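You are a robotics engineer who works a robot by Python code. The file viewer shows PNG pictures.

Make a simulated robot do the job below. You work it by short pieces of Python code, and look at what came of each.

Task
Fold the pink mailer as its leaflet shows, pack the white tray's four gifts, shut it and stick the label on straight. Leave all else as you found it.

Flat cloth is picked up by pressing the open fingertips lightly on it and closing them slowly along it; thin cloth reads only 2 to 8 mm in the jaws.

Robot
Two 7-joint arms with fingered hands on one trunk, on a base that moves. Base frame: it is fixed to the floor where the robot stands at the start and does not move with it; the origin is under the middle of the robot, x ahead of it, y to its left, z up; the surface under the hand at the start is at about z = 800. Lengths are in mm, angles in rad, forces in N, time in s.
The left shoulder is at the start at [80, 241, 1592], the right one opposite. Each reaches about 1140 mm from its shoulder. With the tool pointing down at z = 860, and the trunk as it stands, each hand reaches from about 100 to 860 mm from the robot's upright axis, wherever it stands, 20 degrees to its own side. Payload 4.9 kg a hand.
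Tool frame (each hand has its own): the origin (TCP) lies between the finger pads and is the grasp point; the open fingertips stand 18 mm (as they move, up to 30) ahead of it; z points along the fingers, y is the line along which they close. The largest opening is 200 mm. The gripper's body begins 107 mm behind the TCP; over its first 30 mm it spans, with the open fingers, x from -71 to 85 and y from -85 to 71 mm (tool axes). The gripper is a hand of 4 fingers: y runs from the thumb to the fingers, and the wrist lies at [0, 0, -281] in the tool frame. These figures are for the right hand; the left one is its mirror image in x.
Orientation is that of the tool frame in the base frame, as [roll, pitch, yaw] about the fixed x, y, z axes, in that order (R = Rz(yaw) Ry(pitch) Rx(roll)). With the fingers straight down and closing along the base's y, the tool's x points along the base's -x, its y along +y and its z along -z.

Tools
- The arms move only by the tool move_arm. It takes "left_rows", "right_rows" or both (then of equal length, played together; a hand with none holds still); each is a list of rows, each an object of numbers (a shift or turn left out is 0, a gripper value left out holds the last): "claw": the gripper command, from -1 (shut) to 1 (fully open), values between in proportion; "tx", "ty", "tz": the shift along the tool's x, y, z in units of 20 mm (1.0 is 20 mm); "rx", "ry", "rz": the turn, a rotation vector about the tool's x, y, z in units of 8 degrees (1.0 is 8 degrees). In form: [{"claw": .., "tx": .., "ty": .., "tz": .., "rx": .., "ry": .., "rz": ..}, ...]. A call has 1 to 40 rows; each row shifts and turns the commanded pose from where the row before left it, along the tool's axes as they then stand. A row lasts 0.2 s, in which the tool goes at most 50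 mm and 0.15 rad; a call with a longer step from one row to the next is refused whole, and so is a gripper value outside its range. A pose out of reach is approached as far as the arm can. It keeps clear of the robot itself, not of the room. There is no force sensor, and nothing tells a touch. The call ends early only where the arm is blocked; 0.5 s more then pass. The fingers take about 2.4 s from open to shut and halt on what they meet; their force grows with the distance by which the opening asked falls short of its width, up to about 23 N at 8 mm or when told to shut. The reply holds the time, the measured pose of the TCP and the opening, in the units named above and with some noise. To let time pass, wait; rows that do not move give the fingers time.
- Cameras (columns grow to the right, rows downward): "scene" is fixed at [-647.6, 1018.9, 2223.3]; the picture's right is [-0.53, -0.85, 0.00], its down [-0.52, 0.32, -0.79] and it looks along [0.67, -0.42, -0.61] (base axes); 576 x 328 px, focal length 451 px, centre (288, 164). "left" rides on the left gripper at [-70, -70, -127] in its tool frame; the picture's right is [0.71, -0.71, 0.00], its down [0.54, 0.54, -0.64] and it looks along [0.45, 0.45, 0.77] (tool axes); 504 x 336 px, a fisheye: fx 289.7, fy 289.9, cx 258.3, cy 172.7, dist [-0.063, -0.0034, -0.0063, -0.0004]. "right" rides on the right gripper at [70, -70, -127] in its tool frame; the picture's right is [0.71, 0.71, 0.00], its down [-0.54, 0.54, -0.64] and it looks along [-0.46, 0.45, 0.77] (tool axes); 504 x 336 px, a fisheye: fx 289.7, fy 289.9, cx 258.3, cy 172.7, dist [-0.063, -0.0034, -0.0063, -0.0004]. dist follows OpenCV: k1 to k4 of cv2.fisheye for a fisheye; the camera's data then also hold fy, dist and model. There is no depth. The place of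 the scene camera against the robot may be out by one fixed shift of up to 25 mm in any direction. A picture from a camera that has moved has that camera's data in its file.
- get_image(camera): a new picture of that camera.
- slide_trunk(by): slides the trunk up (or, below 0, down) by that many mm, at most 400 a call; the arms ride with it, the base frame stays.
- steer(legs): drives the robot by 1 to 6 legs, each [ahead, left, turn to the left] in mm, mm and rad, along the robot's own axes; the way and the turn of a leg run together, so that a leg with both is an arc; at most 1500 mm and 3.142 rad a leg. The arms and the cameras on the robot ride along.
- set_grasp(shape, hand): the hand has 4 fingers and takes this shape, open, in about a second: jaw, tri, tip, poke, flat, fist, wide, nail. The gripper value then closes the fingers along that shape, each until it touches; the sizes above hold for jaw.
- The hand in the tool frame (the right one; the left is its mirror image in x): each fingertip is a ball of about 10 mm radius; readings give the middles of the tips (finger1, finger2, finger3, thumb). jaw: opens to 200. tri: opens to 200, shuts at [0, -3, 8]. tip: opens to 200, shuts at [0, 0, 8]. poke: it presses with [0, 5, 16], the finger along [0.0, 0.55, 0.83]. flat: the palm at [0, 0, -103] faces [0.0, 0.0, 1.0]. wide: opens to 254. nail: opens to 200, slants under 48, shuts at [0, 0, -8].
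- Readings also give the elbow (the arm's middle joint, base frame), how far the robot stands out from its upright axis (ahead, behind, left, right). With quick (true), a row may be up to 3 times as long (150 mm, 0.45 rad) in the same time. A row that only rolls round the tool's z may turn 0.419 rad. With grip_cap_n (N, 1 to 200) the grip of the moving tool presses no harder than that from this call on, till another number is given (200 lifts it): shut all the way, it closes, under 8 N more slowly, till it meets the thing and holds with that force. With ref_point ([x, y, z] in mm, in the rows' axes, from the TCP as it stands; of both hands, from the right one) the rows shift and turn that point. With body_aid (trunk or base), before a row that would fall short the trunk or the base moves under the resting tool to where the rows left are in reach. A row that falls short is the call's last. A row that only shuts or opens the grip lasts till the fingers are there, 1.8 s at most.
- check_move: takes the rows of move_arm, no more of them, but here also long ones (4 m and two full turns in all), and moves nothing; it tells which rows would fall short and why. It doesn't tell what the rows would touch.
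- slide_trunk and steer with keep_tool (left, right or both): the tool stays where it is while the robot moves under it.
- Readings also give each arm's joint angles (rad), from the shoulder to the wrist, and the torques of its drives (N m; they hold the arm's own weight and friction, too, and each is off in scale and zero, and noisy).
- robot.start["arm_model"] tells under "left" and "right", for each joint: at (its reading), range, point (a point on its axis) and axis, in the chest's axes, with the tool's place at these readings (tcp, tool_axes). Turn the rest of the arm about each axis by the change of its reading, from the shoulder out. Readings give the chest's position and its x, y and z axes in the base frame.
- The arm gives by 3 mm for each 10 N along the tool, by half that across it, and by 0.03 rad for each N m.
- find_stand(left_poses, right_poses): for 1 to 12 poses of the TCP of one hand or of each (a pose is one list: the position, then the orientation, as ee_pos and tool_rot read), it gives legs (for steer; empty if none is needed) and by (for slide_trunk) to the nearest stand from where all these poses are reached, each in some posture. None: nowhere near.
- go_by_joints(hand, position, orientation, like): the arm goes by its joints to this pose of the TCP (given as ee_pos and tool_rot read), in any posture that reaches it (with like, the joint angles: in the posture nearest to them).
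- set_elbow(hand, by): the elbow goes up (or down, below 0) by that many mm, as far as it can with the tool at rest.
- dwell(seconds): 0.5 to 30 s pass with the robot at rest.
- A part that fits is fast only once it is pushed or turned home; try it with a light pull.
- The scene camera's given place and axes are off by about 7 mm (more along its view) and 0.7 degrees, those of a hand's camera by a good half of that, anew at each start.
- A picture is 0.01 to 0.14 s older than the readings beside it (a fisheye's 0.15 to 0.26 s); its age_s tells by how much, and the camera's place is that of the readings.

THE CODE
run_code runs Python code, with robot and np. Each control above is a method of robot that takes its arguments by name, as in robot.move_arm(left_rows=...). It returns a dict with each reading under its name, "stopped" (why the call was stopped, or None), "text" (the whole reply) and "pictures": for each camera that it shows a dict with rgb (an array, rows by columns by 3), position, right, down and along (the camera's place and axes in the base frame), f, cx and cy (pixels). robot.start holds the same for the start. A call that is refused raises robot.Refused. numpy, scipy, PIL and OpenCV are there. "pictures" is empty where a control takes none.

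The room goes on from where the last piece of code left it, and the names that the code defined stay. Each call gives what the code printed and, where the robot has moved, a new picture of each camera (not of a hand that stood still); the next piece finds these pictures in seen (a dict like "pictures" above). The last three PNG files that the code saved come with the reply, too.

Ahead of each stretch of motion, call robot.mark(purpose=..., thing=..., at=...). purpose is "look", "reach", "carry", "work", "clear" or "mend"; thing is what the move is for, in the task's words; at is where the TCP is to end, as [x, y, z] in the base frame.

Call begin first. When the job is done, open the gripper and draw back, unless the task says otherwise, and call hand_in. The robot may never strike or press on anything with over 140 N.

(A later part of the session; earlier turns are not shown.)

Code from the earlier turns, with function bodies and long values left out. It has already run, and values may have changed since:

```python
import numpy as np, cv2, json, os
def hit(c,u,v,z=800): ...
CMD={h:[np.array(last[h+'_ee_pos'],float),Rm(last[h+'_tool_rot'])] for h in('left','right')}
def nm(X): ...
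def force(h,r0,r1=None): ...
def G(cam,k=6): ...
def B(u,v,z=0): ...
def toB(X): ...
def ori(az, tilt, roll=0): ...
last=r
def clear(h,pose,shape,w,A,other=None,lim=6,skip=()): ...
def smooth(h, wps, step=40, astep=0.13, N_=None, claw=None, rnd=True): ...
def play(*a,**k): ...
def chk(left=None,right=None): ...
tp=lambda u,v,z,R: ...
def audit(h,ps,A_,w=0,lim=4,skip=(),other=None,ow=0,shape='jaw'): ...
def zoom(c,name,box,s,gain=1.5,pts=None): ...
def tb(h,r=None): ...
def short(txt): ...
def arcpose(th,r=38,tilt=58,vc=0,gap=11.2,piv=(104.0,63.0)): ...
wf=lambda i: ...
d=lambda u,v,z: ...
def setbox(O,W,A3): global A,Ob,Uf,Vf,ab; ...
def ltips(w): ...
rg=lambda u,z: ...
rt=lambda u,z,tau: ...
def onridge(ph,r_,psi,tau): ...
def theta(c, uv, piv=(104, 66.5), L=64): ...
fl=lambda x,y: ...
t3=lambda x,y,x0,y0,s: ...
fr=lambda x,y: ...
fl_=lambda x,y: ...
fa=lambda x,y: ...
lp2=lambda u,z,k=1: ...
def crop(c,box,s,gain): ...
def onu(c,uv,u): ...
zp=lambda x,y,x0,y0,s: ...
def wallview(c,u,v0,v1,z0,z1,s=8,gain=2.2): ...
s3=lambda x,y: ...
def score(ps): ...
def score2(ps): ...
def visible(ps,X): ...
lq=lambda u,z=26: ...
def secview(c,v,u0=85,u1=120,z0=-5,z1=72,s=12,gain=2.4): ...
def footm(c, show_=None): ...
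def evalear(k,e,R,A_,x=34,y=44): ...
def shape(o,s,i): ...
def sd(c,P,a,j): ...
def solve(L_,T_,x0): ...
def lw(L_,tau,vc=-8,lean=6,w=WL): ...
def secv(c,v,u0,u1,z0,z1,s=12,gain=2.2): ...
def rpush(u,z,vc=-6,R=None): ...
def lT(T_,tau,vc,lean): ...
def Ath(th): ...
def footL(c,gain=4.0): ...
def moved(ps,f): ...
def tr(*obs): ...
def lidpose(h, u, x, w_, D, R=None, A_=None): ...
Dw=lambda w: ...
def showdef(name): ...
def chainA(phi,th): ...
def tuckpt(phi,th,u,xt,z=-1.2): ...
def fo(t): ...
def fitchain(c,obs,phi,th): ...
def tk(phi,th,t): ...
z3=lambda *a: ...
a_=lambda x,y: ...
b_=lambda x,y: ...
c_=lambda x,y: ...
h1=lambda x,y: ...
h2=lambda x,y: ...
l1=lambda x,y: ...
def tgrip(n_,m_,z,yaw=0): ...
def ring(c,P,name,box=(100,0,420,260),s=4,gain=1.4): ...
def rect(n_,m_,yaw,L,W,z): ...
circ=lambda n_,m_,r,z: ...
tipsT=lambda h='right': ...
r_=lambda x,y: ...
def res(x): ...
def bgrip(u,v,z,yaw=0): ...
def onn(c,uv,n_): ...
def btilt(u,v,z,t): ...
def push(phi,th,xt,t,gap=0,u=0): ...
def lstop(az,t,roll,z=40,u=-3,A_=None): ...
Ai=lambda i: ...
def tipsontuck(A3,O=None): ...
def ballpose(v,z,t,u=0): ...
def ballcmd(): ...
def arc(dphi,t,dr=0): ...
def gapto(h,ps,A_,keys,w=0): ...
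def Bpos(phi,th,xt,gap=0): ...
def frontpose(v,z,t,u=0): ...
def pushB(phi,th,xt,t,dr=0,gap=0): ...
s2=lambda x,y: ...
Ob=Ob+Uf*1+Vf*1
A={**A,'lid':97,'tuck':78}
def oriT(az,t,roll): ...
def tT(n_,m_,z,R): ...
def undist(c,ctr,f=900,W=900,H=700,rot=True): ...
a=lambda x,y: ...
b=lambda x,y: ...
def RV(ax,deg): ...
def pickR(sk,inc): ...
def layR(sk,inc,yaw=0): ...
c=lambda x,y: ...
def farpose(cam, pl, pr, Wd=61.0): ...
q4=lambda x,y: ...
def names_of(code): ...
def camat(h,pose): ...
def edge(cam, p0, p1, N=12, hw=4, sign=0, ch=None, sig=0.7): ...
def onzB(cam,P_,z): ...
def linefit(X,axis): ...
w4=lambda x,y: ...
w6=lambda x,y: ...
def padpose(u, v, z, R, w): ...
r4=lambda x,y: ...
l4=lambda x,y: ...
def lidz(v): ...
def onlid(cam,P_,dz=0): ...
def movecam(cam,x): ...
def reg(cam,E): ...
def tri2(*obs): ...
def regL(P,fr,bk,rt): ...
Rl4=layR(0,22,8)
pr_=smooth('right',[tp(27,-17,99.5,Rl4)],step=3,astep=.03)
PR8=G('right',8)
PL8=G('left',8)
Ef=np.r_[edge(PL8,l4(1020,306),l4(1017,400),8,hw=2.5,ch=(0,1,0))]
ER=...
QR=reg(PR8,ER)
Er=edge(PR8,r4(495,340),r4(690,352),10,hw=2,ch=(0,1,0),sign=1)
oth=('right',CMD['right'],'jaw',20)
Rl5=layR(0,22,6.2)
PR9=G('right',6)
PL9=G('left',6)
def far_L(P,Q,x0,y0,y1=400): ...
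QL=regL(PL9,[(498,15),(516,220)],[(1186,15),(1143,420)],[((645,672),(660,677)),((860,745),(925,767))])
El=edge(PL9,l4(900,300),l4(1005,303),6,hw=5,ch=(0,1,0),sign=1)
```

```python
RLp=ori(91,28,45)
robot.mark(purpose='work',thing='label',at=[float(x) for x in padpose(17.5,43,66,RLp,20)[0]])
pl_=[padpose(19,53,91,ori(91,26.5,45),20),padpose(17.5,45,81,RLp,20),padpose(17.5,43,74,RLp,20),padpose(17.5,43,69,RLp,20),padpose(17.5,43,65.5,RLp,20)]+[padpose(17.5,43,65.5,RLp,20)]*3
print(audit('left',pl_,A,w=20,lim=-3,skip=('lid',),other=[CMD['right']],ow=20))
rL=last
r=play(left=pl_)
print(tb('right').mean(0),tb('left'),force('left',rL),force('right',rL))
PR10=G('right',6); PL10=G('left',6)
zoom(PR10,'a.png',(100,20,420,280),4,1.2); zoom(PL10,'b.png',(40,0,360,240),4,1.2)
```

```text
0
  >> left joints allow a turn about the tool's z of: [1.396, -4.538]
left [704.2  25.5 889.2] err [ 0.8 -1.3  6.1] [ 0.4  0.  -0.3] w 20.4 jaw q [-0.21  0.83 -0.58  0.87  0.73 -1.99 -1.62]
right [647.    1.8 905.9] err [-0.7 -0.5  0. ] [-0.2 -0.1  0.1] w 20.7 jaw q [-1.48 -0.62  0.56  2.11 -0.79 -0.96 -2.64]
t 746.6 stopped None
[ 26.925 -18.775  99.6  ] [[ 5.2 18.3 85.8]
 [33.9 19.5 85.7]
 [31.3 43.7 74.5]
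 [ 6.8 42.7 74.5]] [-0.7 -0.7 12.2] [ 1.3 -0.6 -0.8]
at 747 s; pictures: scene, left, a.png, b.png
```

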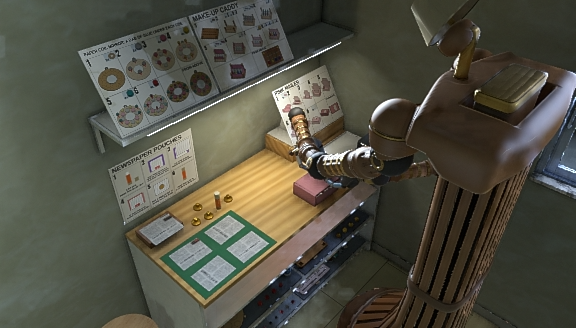

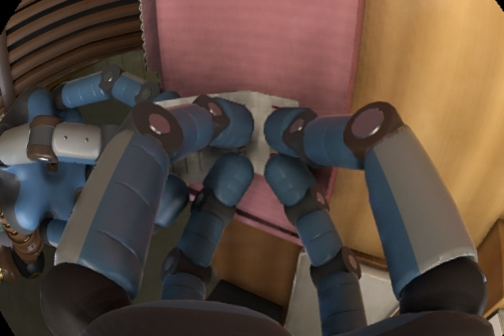

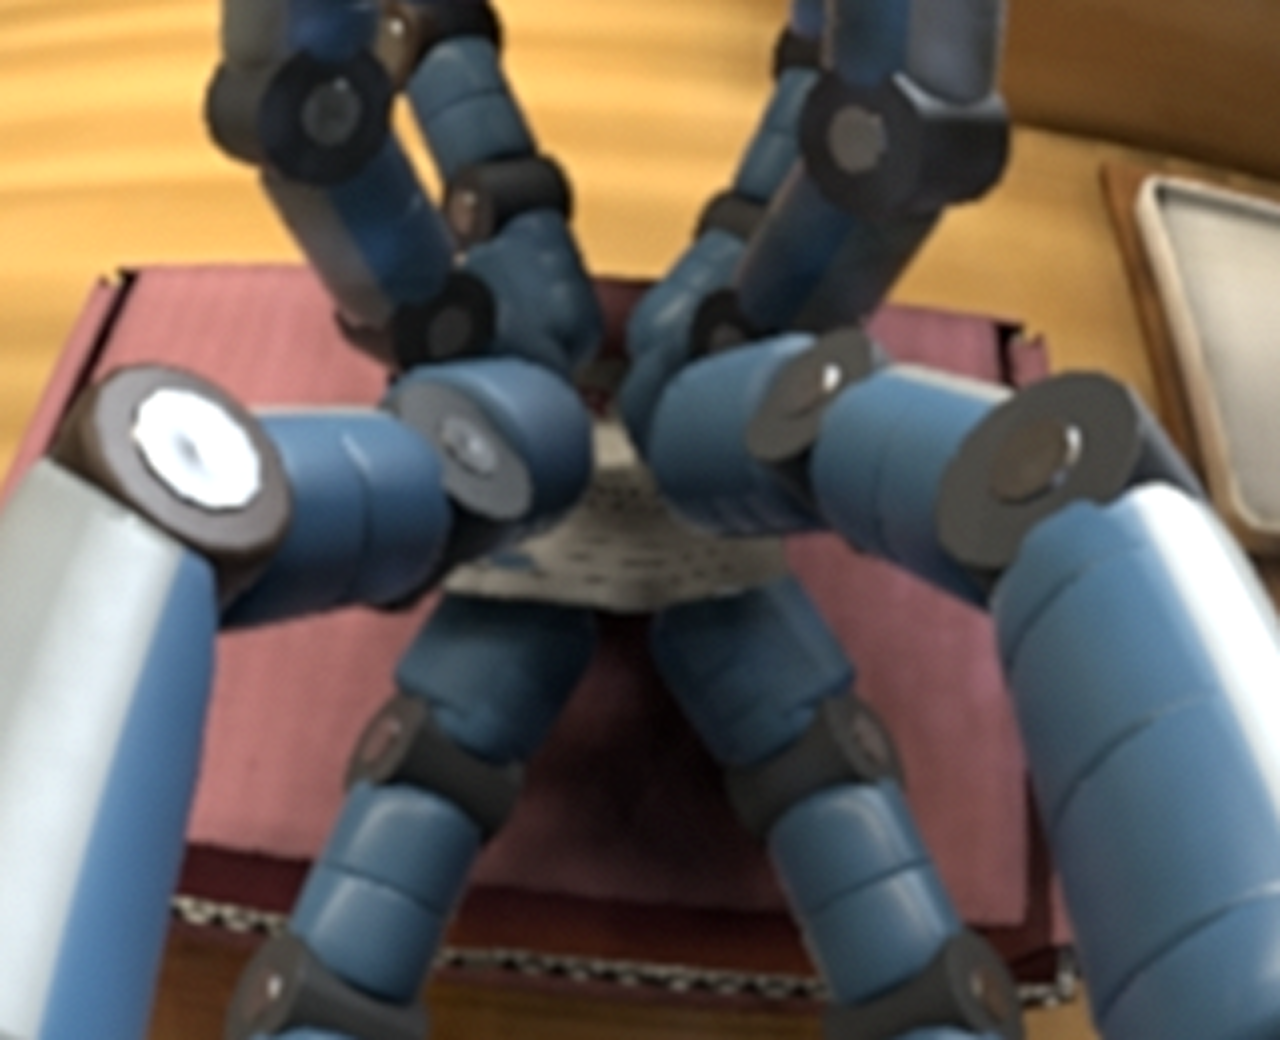

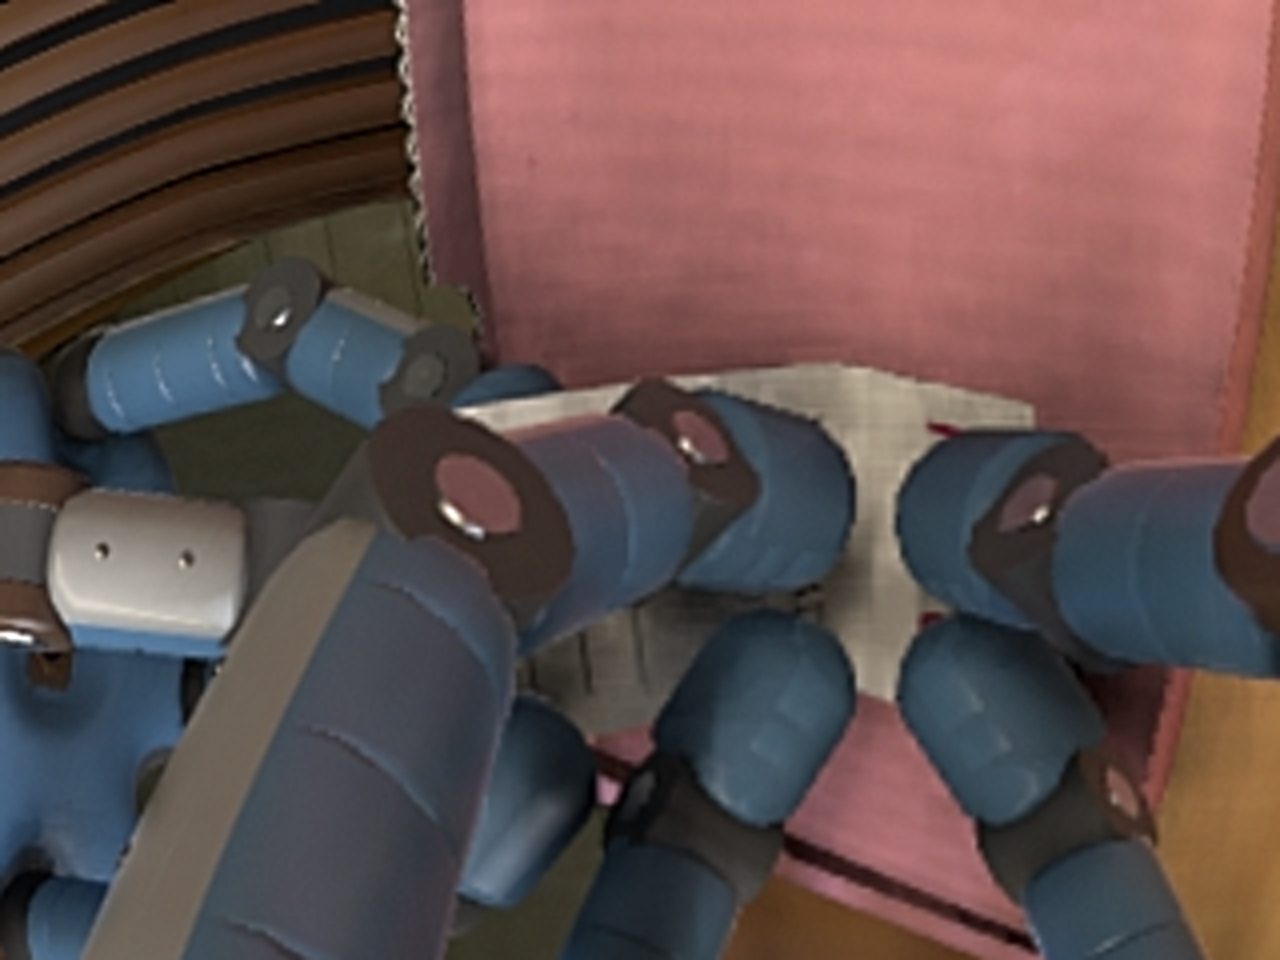

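```python
QL=regL(PL10,[(464,15),(490,290)],[(1270,15),(1222,420)],[((600,755),(620,765)),((830,843),(1010,927))])
El=edge(PL10,l4(880,372),l4(1020,402),10,hw=2.5,ch=(0,1,0),sign=1); X=onlid(QL,El,.5); print('L left',linefit(X,1)); print(X.round(1)[:,:2].tolist())
print(onlid(QL,[l4(1033,405),l4(880,697),l4(840,365),l4(780,366)],.5).round(1))
zoom(PL10,'a.png',(200,70,330,200),8,1.5,pts=[B(*x) for x in tb('left')])
```

```text
front {'yaw': -0.01, 'at0': -56.4, 'rms': 0.14, 'rng': [-66.0, -13.0]} [-40.  -56.4  61. ]
  back {'yaw': 0.39, 'at0': 73.8, 'rms': 0.04, 'rng': [-72.0, -19.0]} [-46.2  73.5  66. ]
  right {'yaw': 1.38, 'at0': 92.7, 'rms': 0.24, 'rng': [-45.0, 55.0]} [92.7 -3.6 63.1]
reg [ 3.39 -1.06  1.88  0.49 -0.27 -0.47] rms 0.25
L left {'yaw': 1.93, 'at0': -7.9, 'rms': 0.11, 'rng': [24.0, 45.0]}
[[-8.9, 23.6], [-8.7, 26.1], [-8.7, 28.6], [-8.8, 31.1], [-9.2, 33.6], [-9.2, 36.0], [-9.1, 38.3], [-9.3, 40.7], [-9.3, 43.0], [-9.5, 45.4]]
[[-9.5 47.3 65.5]
 [51.9 24.1 64.6]
 [-8.4 16.9 64.4]
 [-6.   6.3 63.9]]
at 747 s; pictures: a.png
```

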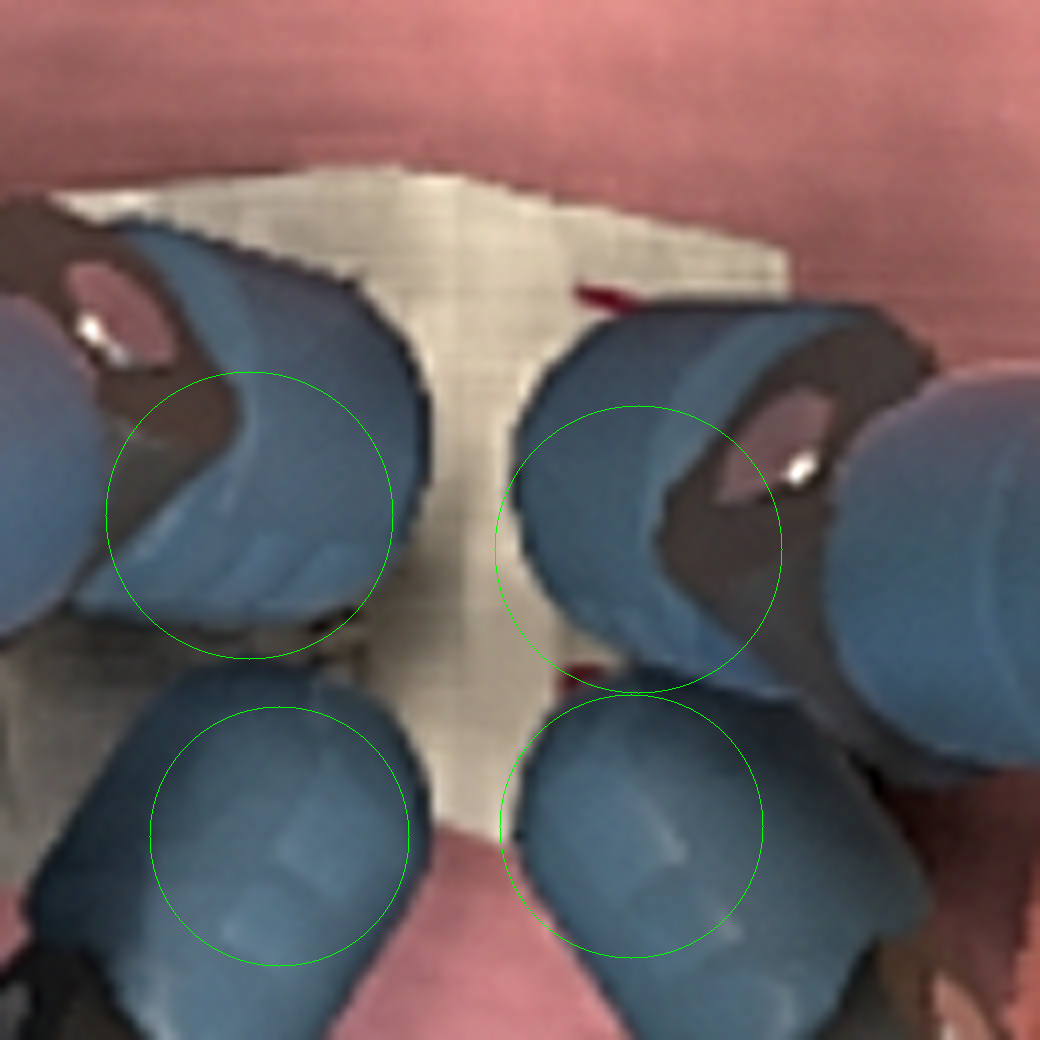

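```python
RLq=ori(91,35,45)
pl_=[padpose(17.5,43,74,RLp,20),padpose(17.5,44,82,RLp,20),padpose(17.5,42,88,ori(91,32,45),8)+(-1,),padpose(17.5,38,89,RLq,0)]
print(audit('left',pl_,A,w=lambda i:[20,20,8,0][i],lim=-3,skip=('lid',),other=[CMD['right']],ow=20))
r=play(left=pl_)
print(tb('left'))
PR11=G('right',6); PL11=G('left',6)
zoom(PR11,'a.png',(100,20,420,280),4,1.2); zoom(PL11,'b.png',(40,0,360,240),4,1.2)
```

```text
0
  >> left joints allow a turn about the tool's z of: [1.396, -4.712]
left [705.   28.7 905.2] err [-0.9  1.1  1.8] [ 0.2  0.  -0.3] w 0.0 jaw q [-0.26  0.93 -0.54  0.66  0.79 -2.02 -1.68]
right [646.4   2.  906.3] err [-1.3 -0.3  0.4] [-0.   0.   0.1] w 21.0 jaw q [-1.48 -0.62  0.56  2.11 -0.79 -0.96 -2.64]
t 748.0 stopped None
[[ 7.5 24.2 99.4]
 [23.9 24.9 97.9]
 [25.  37.9 88. ]
 [ 9.2 36.5 89.7]]
at 748 s; pictures: scene, left, a.png, b.png
```

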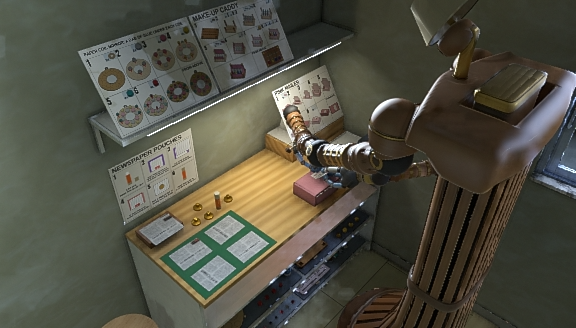

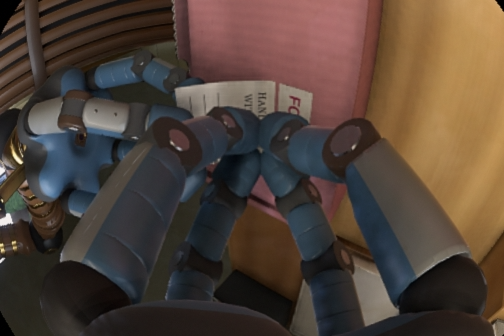

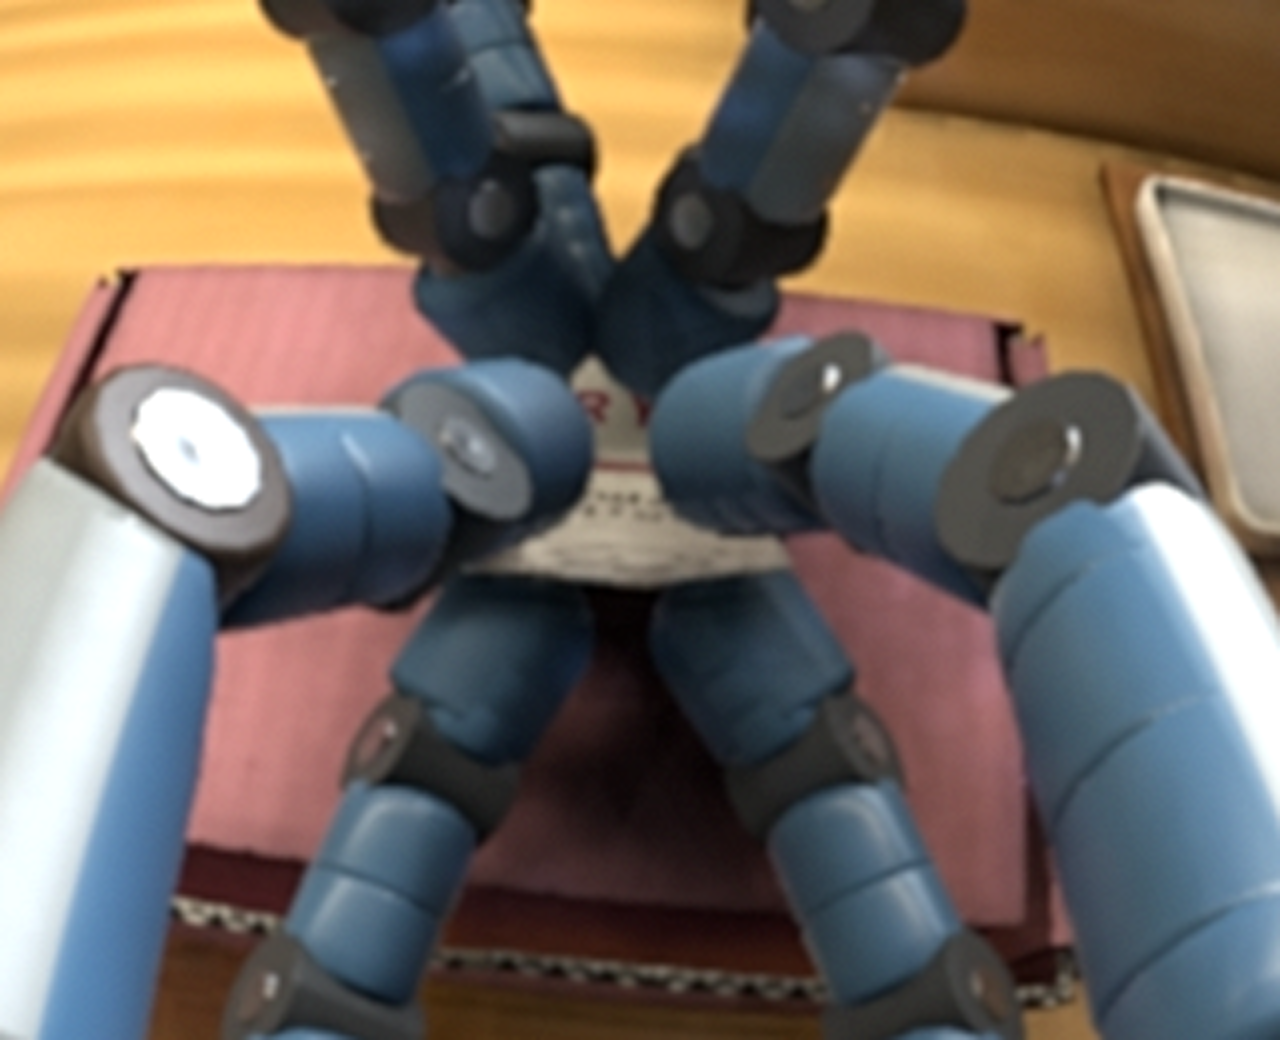

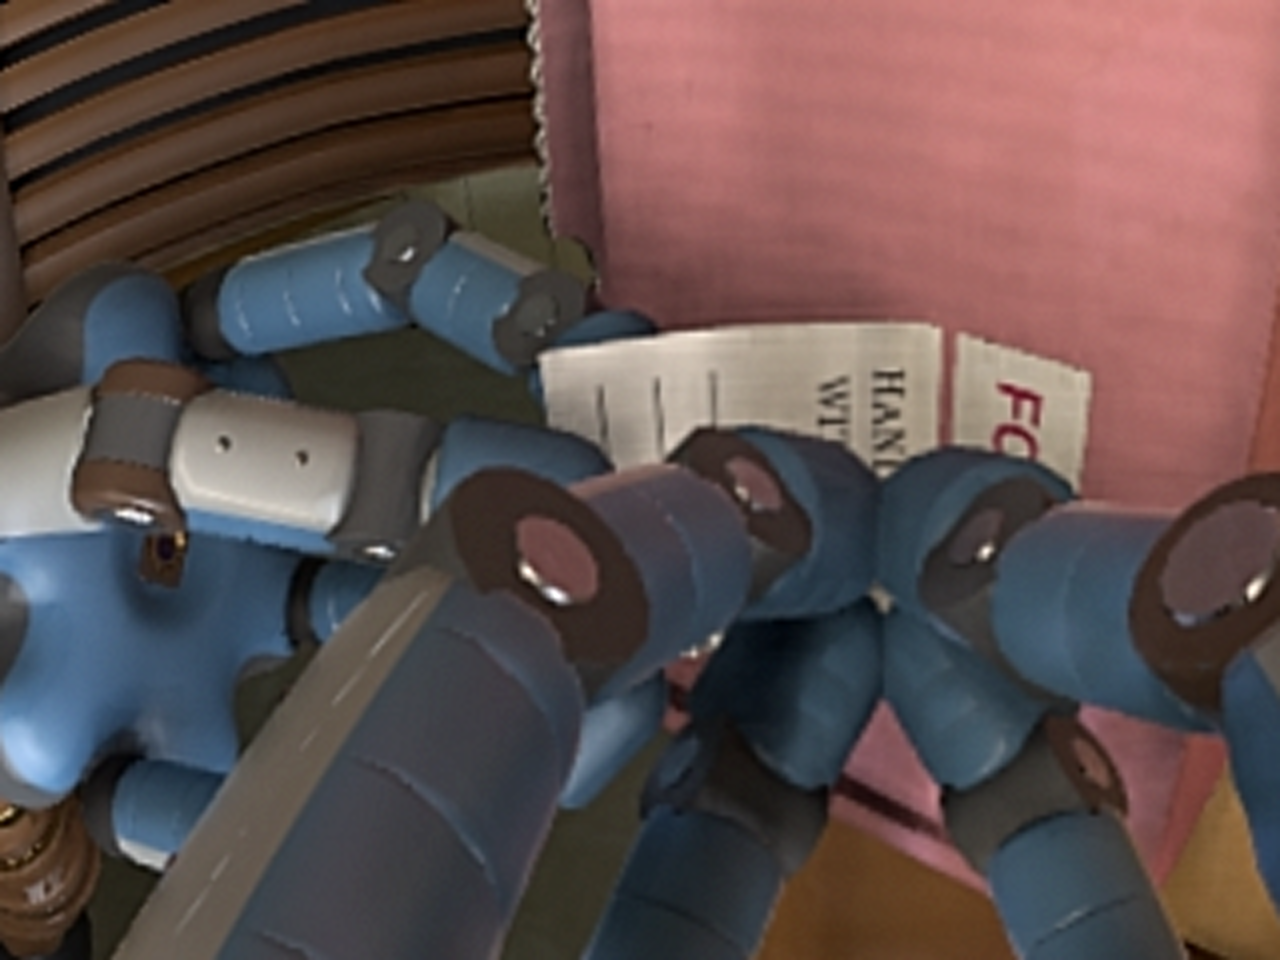

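```python
PL11=G('left',10); PR11=G('right',10)
zoom(PL11,'a.png',(220,65,330,140),11,1.3); zoom(PR11,'b.png',(220,95,290,180),12,1.5)
QL=regL(PL11,[(591,15),(604,280)],[(1272,210),(1244,480)],[((855,785),(880,797)),((890,803),(930,823))])
El=edge(PL11,l4(968,337),l4(1080,367),10,hw=2.5,ch=(0,1,0),sign=1); X=onlid(QL,El,.5); print('L left',linefit(X,1),X[[0,-1]].round(1))
Ef=edge(PL11,l4(1090,382),l4(1081,475),8,hw=2.5,ch=(0,1,0),sign=1); print('L far',linefit(onlid(QL,Ef,.5),0))
print(onlid(QL,[l4(1091,371),l4(957,333),l4(938,326)],.5).round(1))
```

```text
front {'yaw': -2.08, 'at0': -57.4, 'rms': 1.13, 'rng': [-62.0, -6.0]} [-34.3 -56.2  61.1]
  back {'yaw': 0.42, 'at0': 73.5, 'rms': 0.45, 'rng': [-46.0, -6.0]} [-26.8  73.3  66. ]
  right {'yaw': 1.01, 'at0': 91.6, 'rms': 0.07, 'rng': [6.0, 26.0]} [91.3 15.3 63.8]
reg [ 3.56 -1.16  1.21  0.09 -0.12  1.02] rms 0.79
L left {'yaw': 1.33, 'at0': -8.1, 'rms': 0.11, 'rng': [27.0, 46.0]} [[-8.8 27.2 64.7]
 [-9.  46.3 65.5]]
L far {'yaw': 0.86, 'at0': 48.5, 'rms': 0.12, 'rng': [-8.0, 8.0]}
[[-9.6 48.2 65.6]
 [-8.6 25.1 64.7]
 [-8.8 21.6 64.5]]
at 748 s; pictures: a.png, b.png
```

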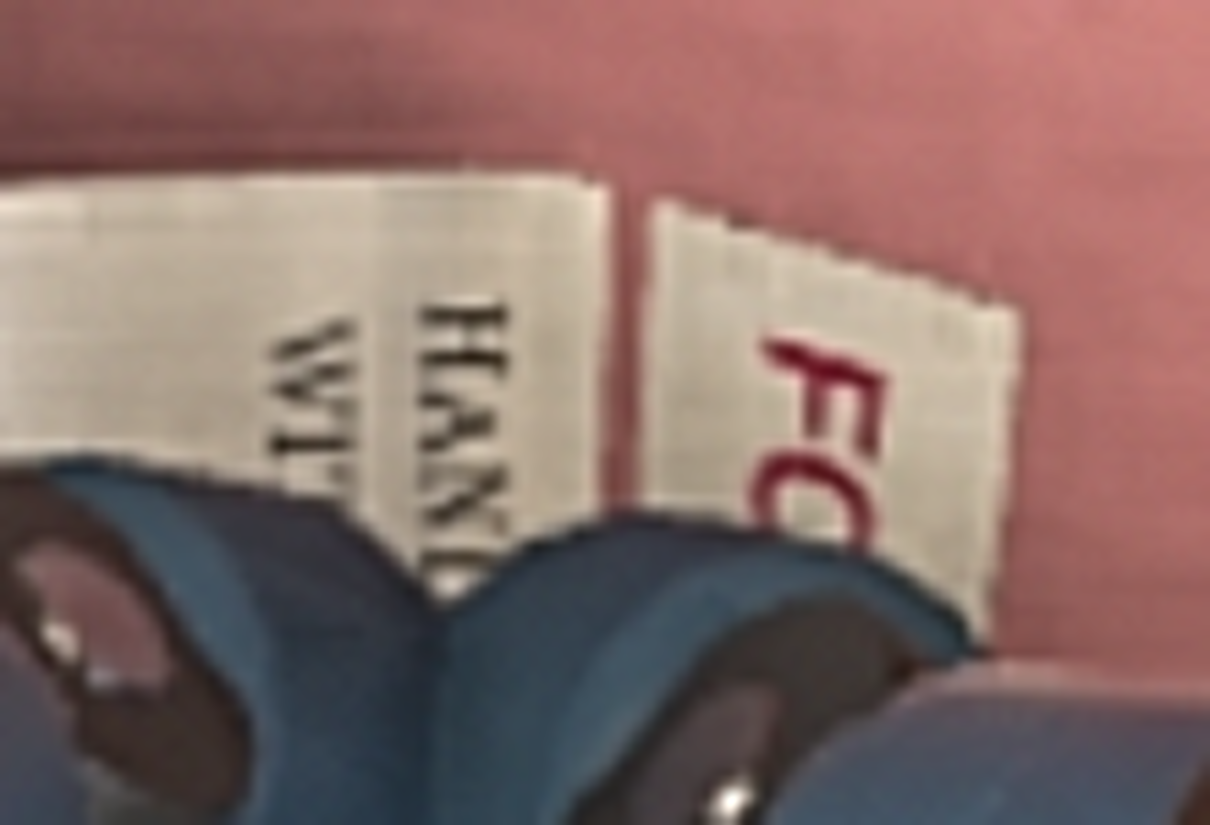

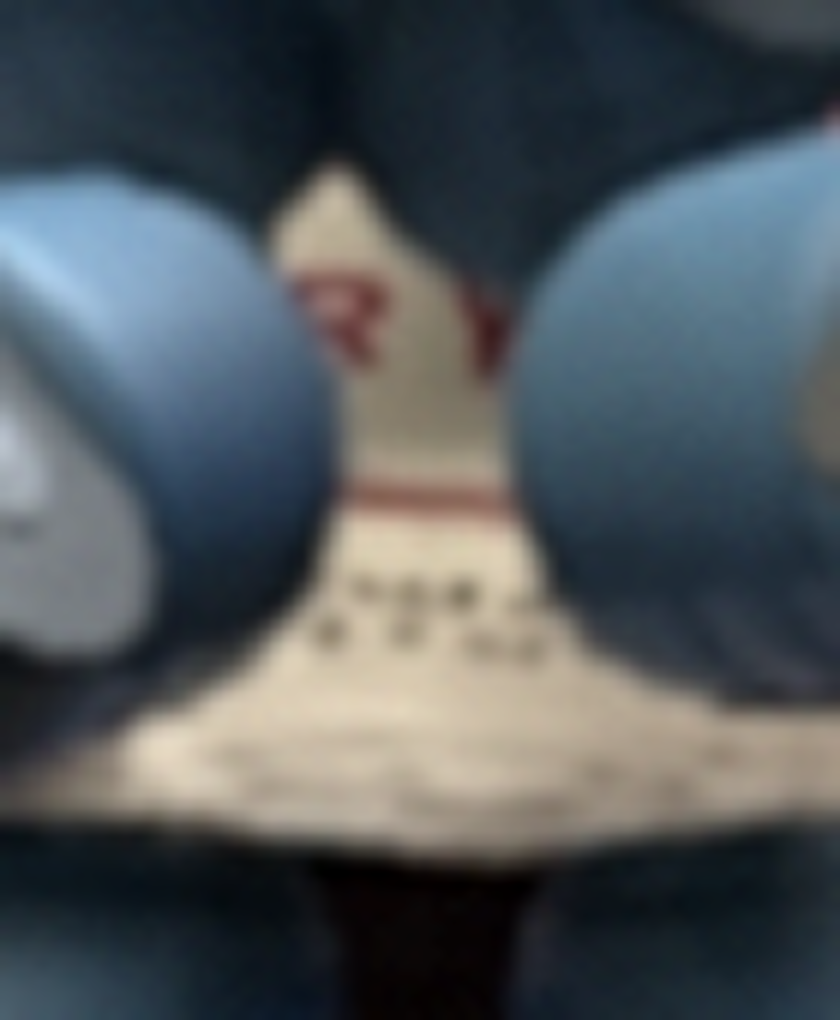

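```python
robot.mark(purpose='work',thing='label',at=[float(x) for x in padpose(18.5,30,65,RLq,0)[0]])
pl_=[padpose(18.5,33,80,RLq,0),padpose(18.5,30,73,RLq,0),padpose(18.5,30,68,RLq,0),padpose(18.5,30,64.5,RLq,0),padpose(18.5,30,64.5,RLq,0),padpose(18.5,30,64.5,RLq,0)]
print(audit('left',pl_,A,w=0,lim=-3,skip=('lid',),other=[CMD['right']],ow=20))
rL=last
r=play(left=pl_,quiet=True)
print(tb('left'),force('left',rL),force('right',rL))
PR12=G('right',4); PL12=G('left',4)
rR=last
robot.mark(purpose='clear',thing='label',at=[float(x) for x in tp(26.3,-60,110,Rl5)[0]])
r=play(right=[tp(26.3,-19,99,Rl5),tp(26.3,-21.5,98.5,Rl5),tp(26.3,-24,98,Rl5)])
print(tb('right'),last['right_fingertips'],force('left',rR),force('right',rR),nm(last['right_elbow']))
PR13=G('right',6); PL13=G('left',6)
zoom(PL12,'a.png',(40,0,360,240),4,1.2); zoom(PR13,'b.png',(100,20,420,280),4,1.2); zoom(PL13,'c.png',(40,0,360,240),4,1.2)
```

```text
0
  >> left joints allow a turn about the tool's z of: [1.222, -4.712]
[[11.6 18.9 81.2]
 [25.6 18.6 80.7]
 [25.8 30.  73.1]
 [13.2 29.8 74.5]] [-2.8  1.7 15.7] [-0.1 -0.4  0.3]
  >> right joints allow a turn about the tool's z of: [4.712, -0.524]
left [699.4  24.8 887.4] err [1.  0.2 8.5] [ 0.2  0.2 -0.5] w 0.0 jaw q [-0.27  0.92 -0.55  0.63  0.78 -1.98 -1.7 ]
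right [6.382e+02 1.000e-01 9.024e+02] err [-2.8 -0.5 -2. ] [ 0.1 -0.1  0.2] w 21.0 jaw q [-1.48 -0.62  0.54  2.12 -0.8  -0.96 -2.63]
t 750.4 stopped None
[[ 39.7 -21.  109.3]
 [ 40.7 -31.2  84. ]
 [ 12.5 -35.   82.7]
 [ 12.2 -24.5 109. ]] [[19.9, 0.2, 8.0], [0.5, 19.4, 7.9], [-20.6, 0.4, 7.8], [0.0, -19.0, 7.7]] [-0.1  0.4 -0.4] [2.2 2.  0.1] [ 125.6 -533.6 1052.3]
at 750 s; pictures: scene, right, left, a.png, b.png, c.png
```

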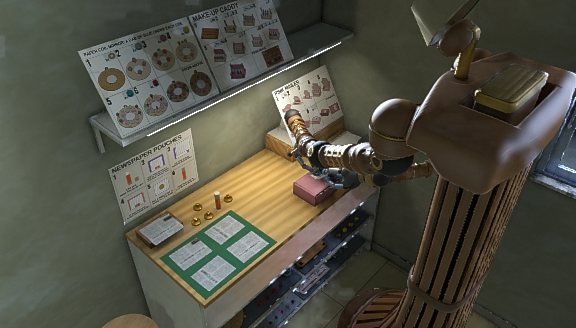

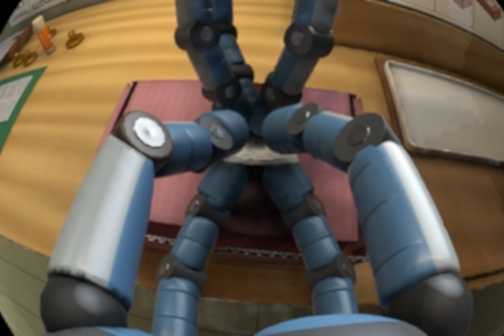

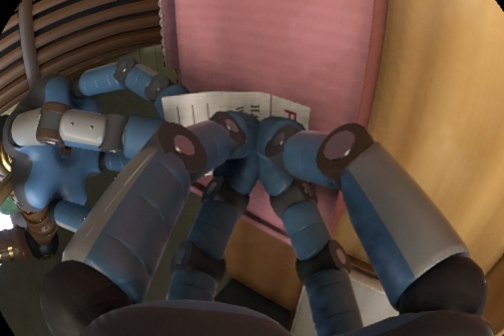

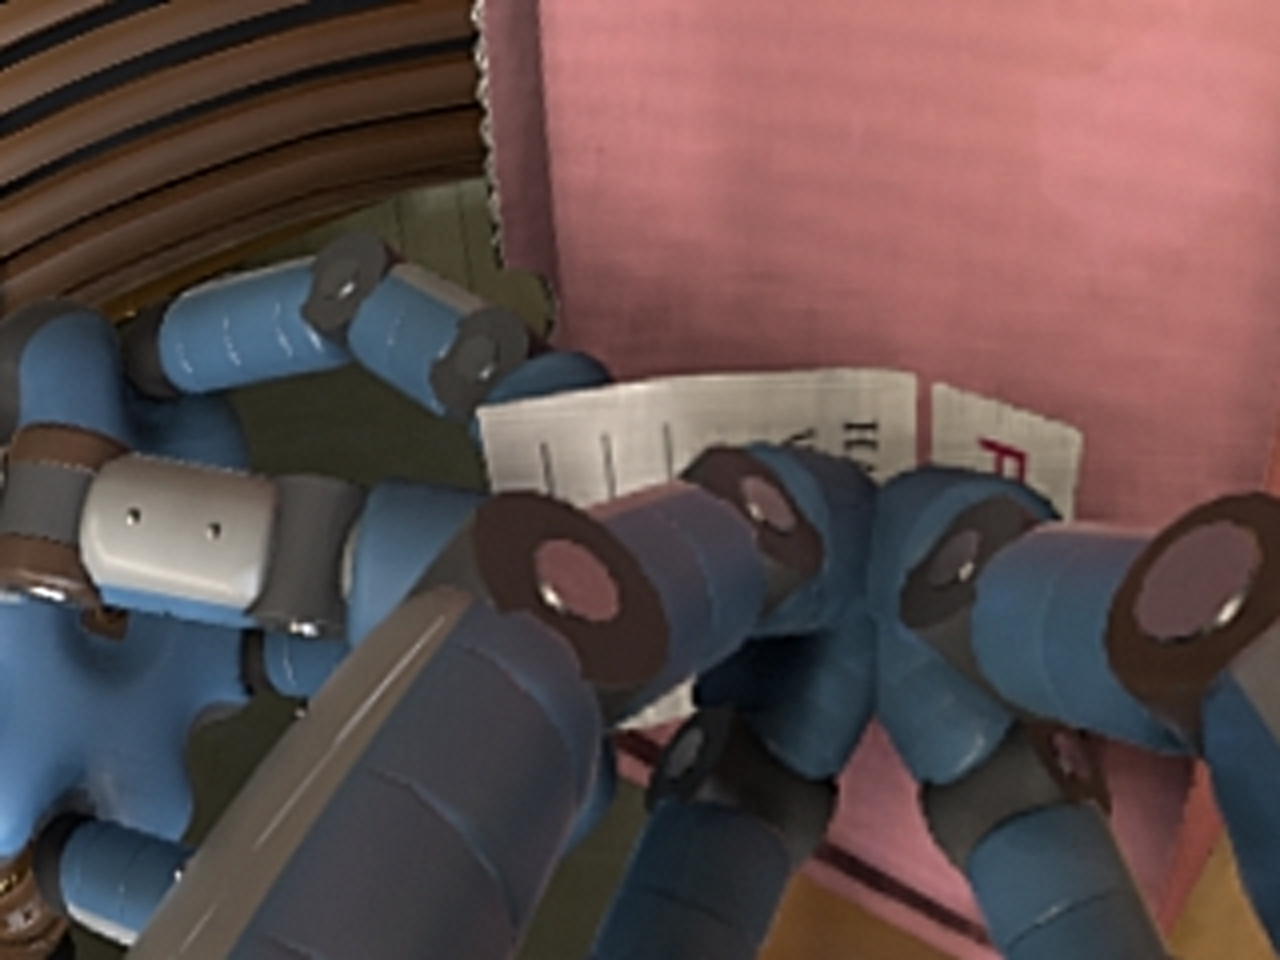

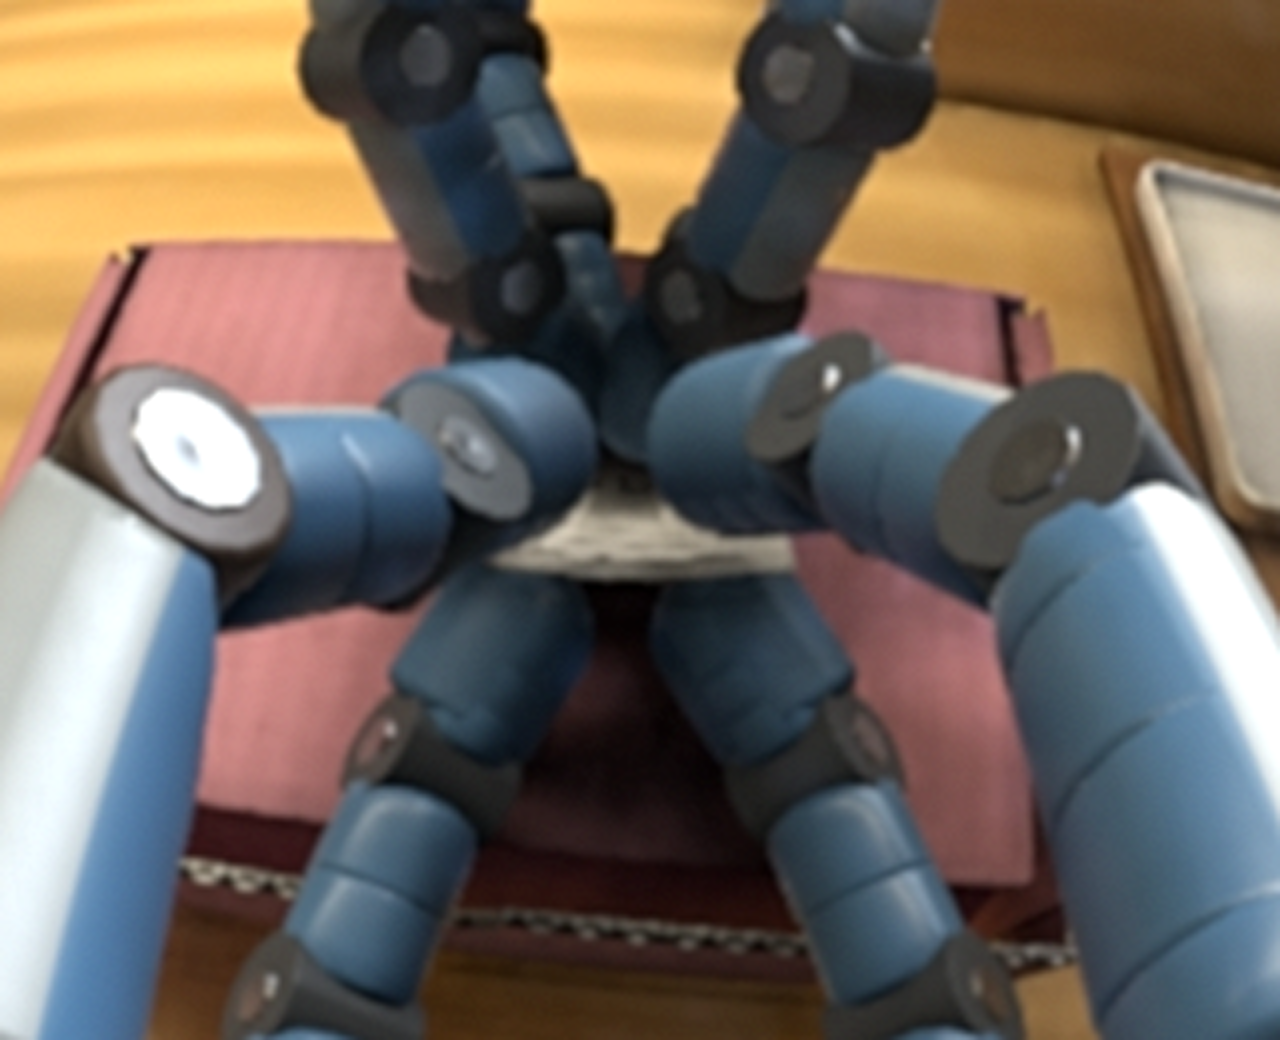

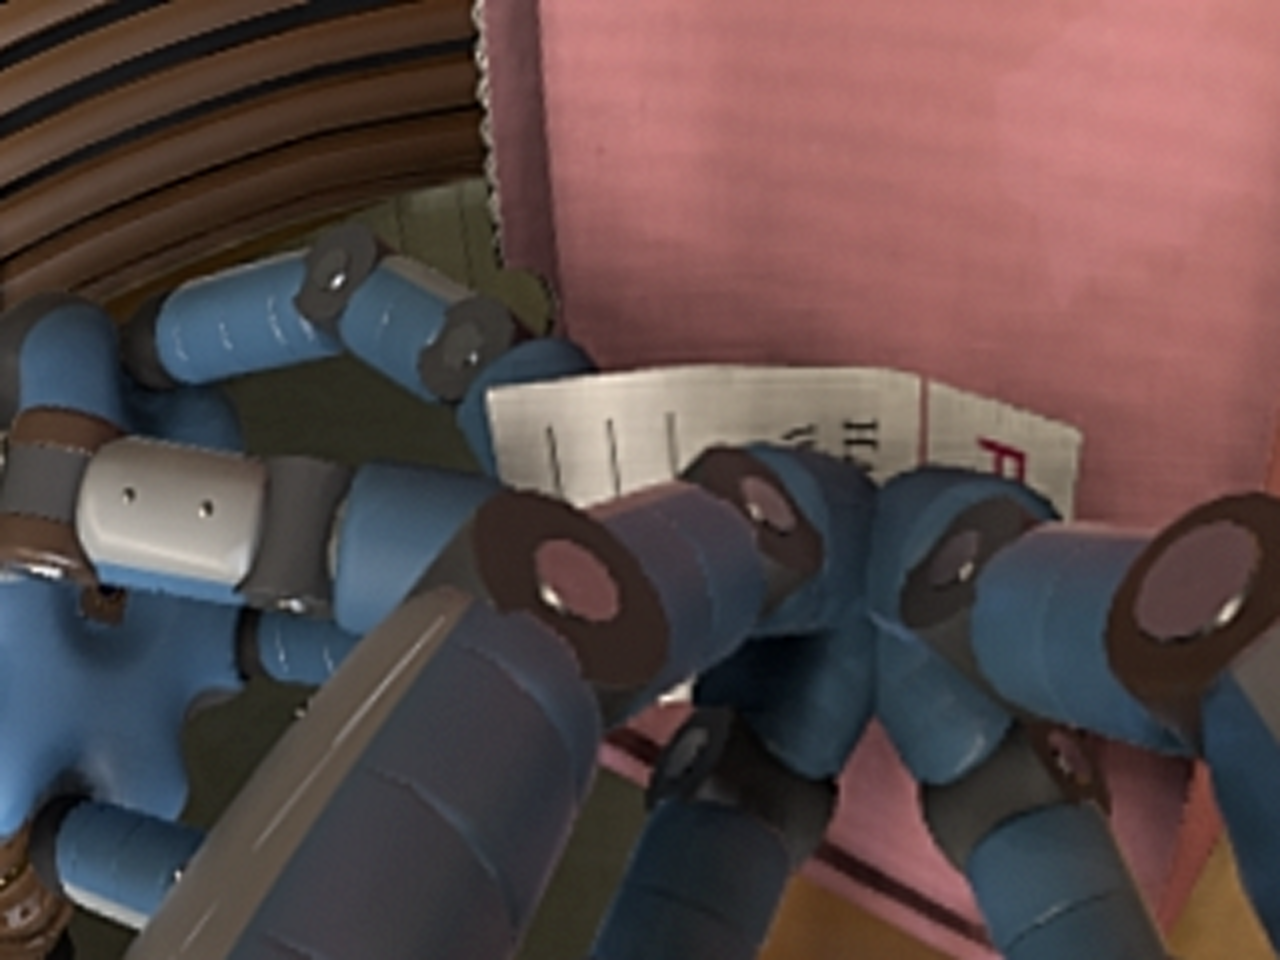

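```python
pr_=[tp(26.3,-27,98.5,Rl5),tp(26.3,-30.5,99,Rl5),tp(26.3,-34,99.5,Rl5),tp(26.3,-38,100.5,Rl5)]
print(audit('right',pr_,A,w=20,lim=4))
r=play(right=pr_)
print(tb('right'),last['right_fingertips'],force('left',rR),force('right',rR),nm(last['right_elbow']))
PR14=G('right',6); PL14=G('left',6)
zoom(PR14,'b.png',(100,20,420,280),4,1.2); zoom(PL14,'c.png',(40,0,360,240),4,1.2)
```

```text
0
  >> right joints allow a turn about the tool's z of: [4.712, -0.524]
left [699.5  24.7 887.4] err [1.1 0.1 8.5] [ 0.2  0.2 -0.5] w 0.0 jaw q [-0.27  0.92 -0.55  0.63  0.78 -1.98 -1.7 ]
right [626.1  -5.1 906.2] err [-1.3 -2.1 -0.7] [-0.1 -0.   0.1] w 21.0 jaw q [-1.46 -0.64  0.5   2.14 -0.83 -0.98 -2.61]
t 751.6 stopped None
[[ 41.6 -34.  113.1]
 [ 42.7 -44.3  87.9]
 [ 14.6 -48.   86.5]
 [ 14.2 -37.5 112.7]] [[19.9, 0.2, 8.0], [0.5, 19.4, 7.9], [-20.6, 0.4, 7.8], [0.0, -19.0, 7.7]] [-0.   0.1 -0.1] [1.6 1.2 0.1] [ 123.4 -541.7 1057.4]
at 752 s; pictures: scene, right, b.png, c.png
```

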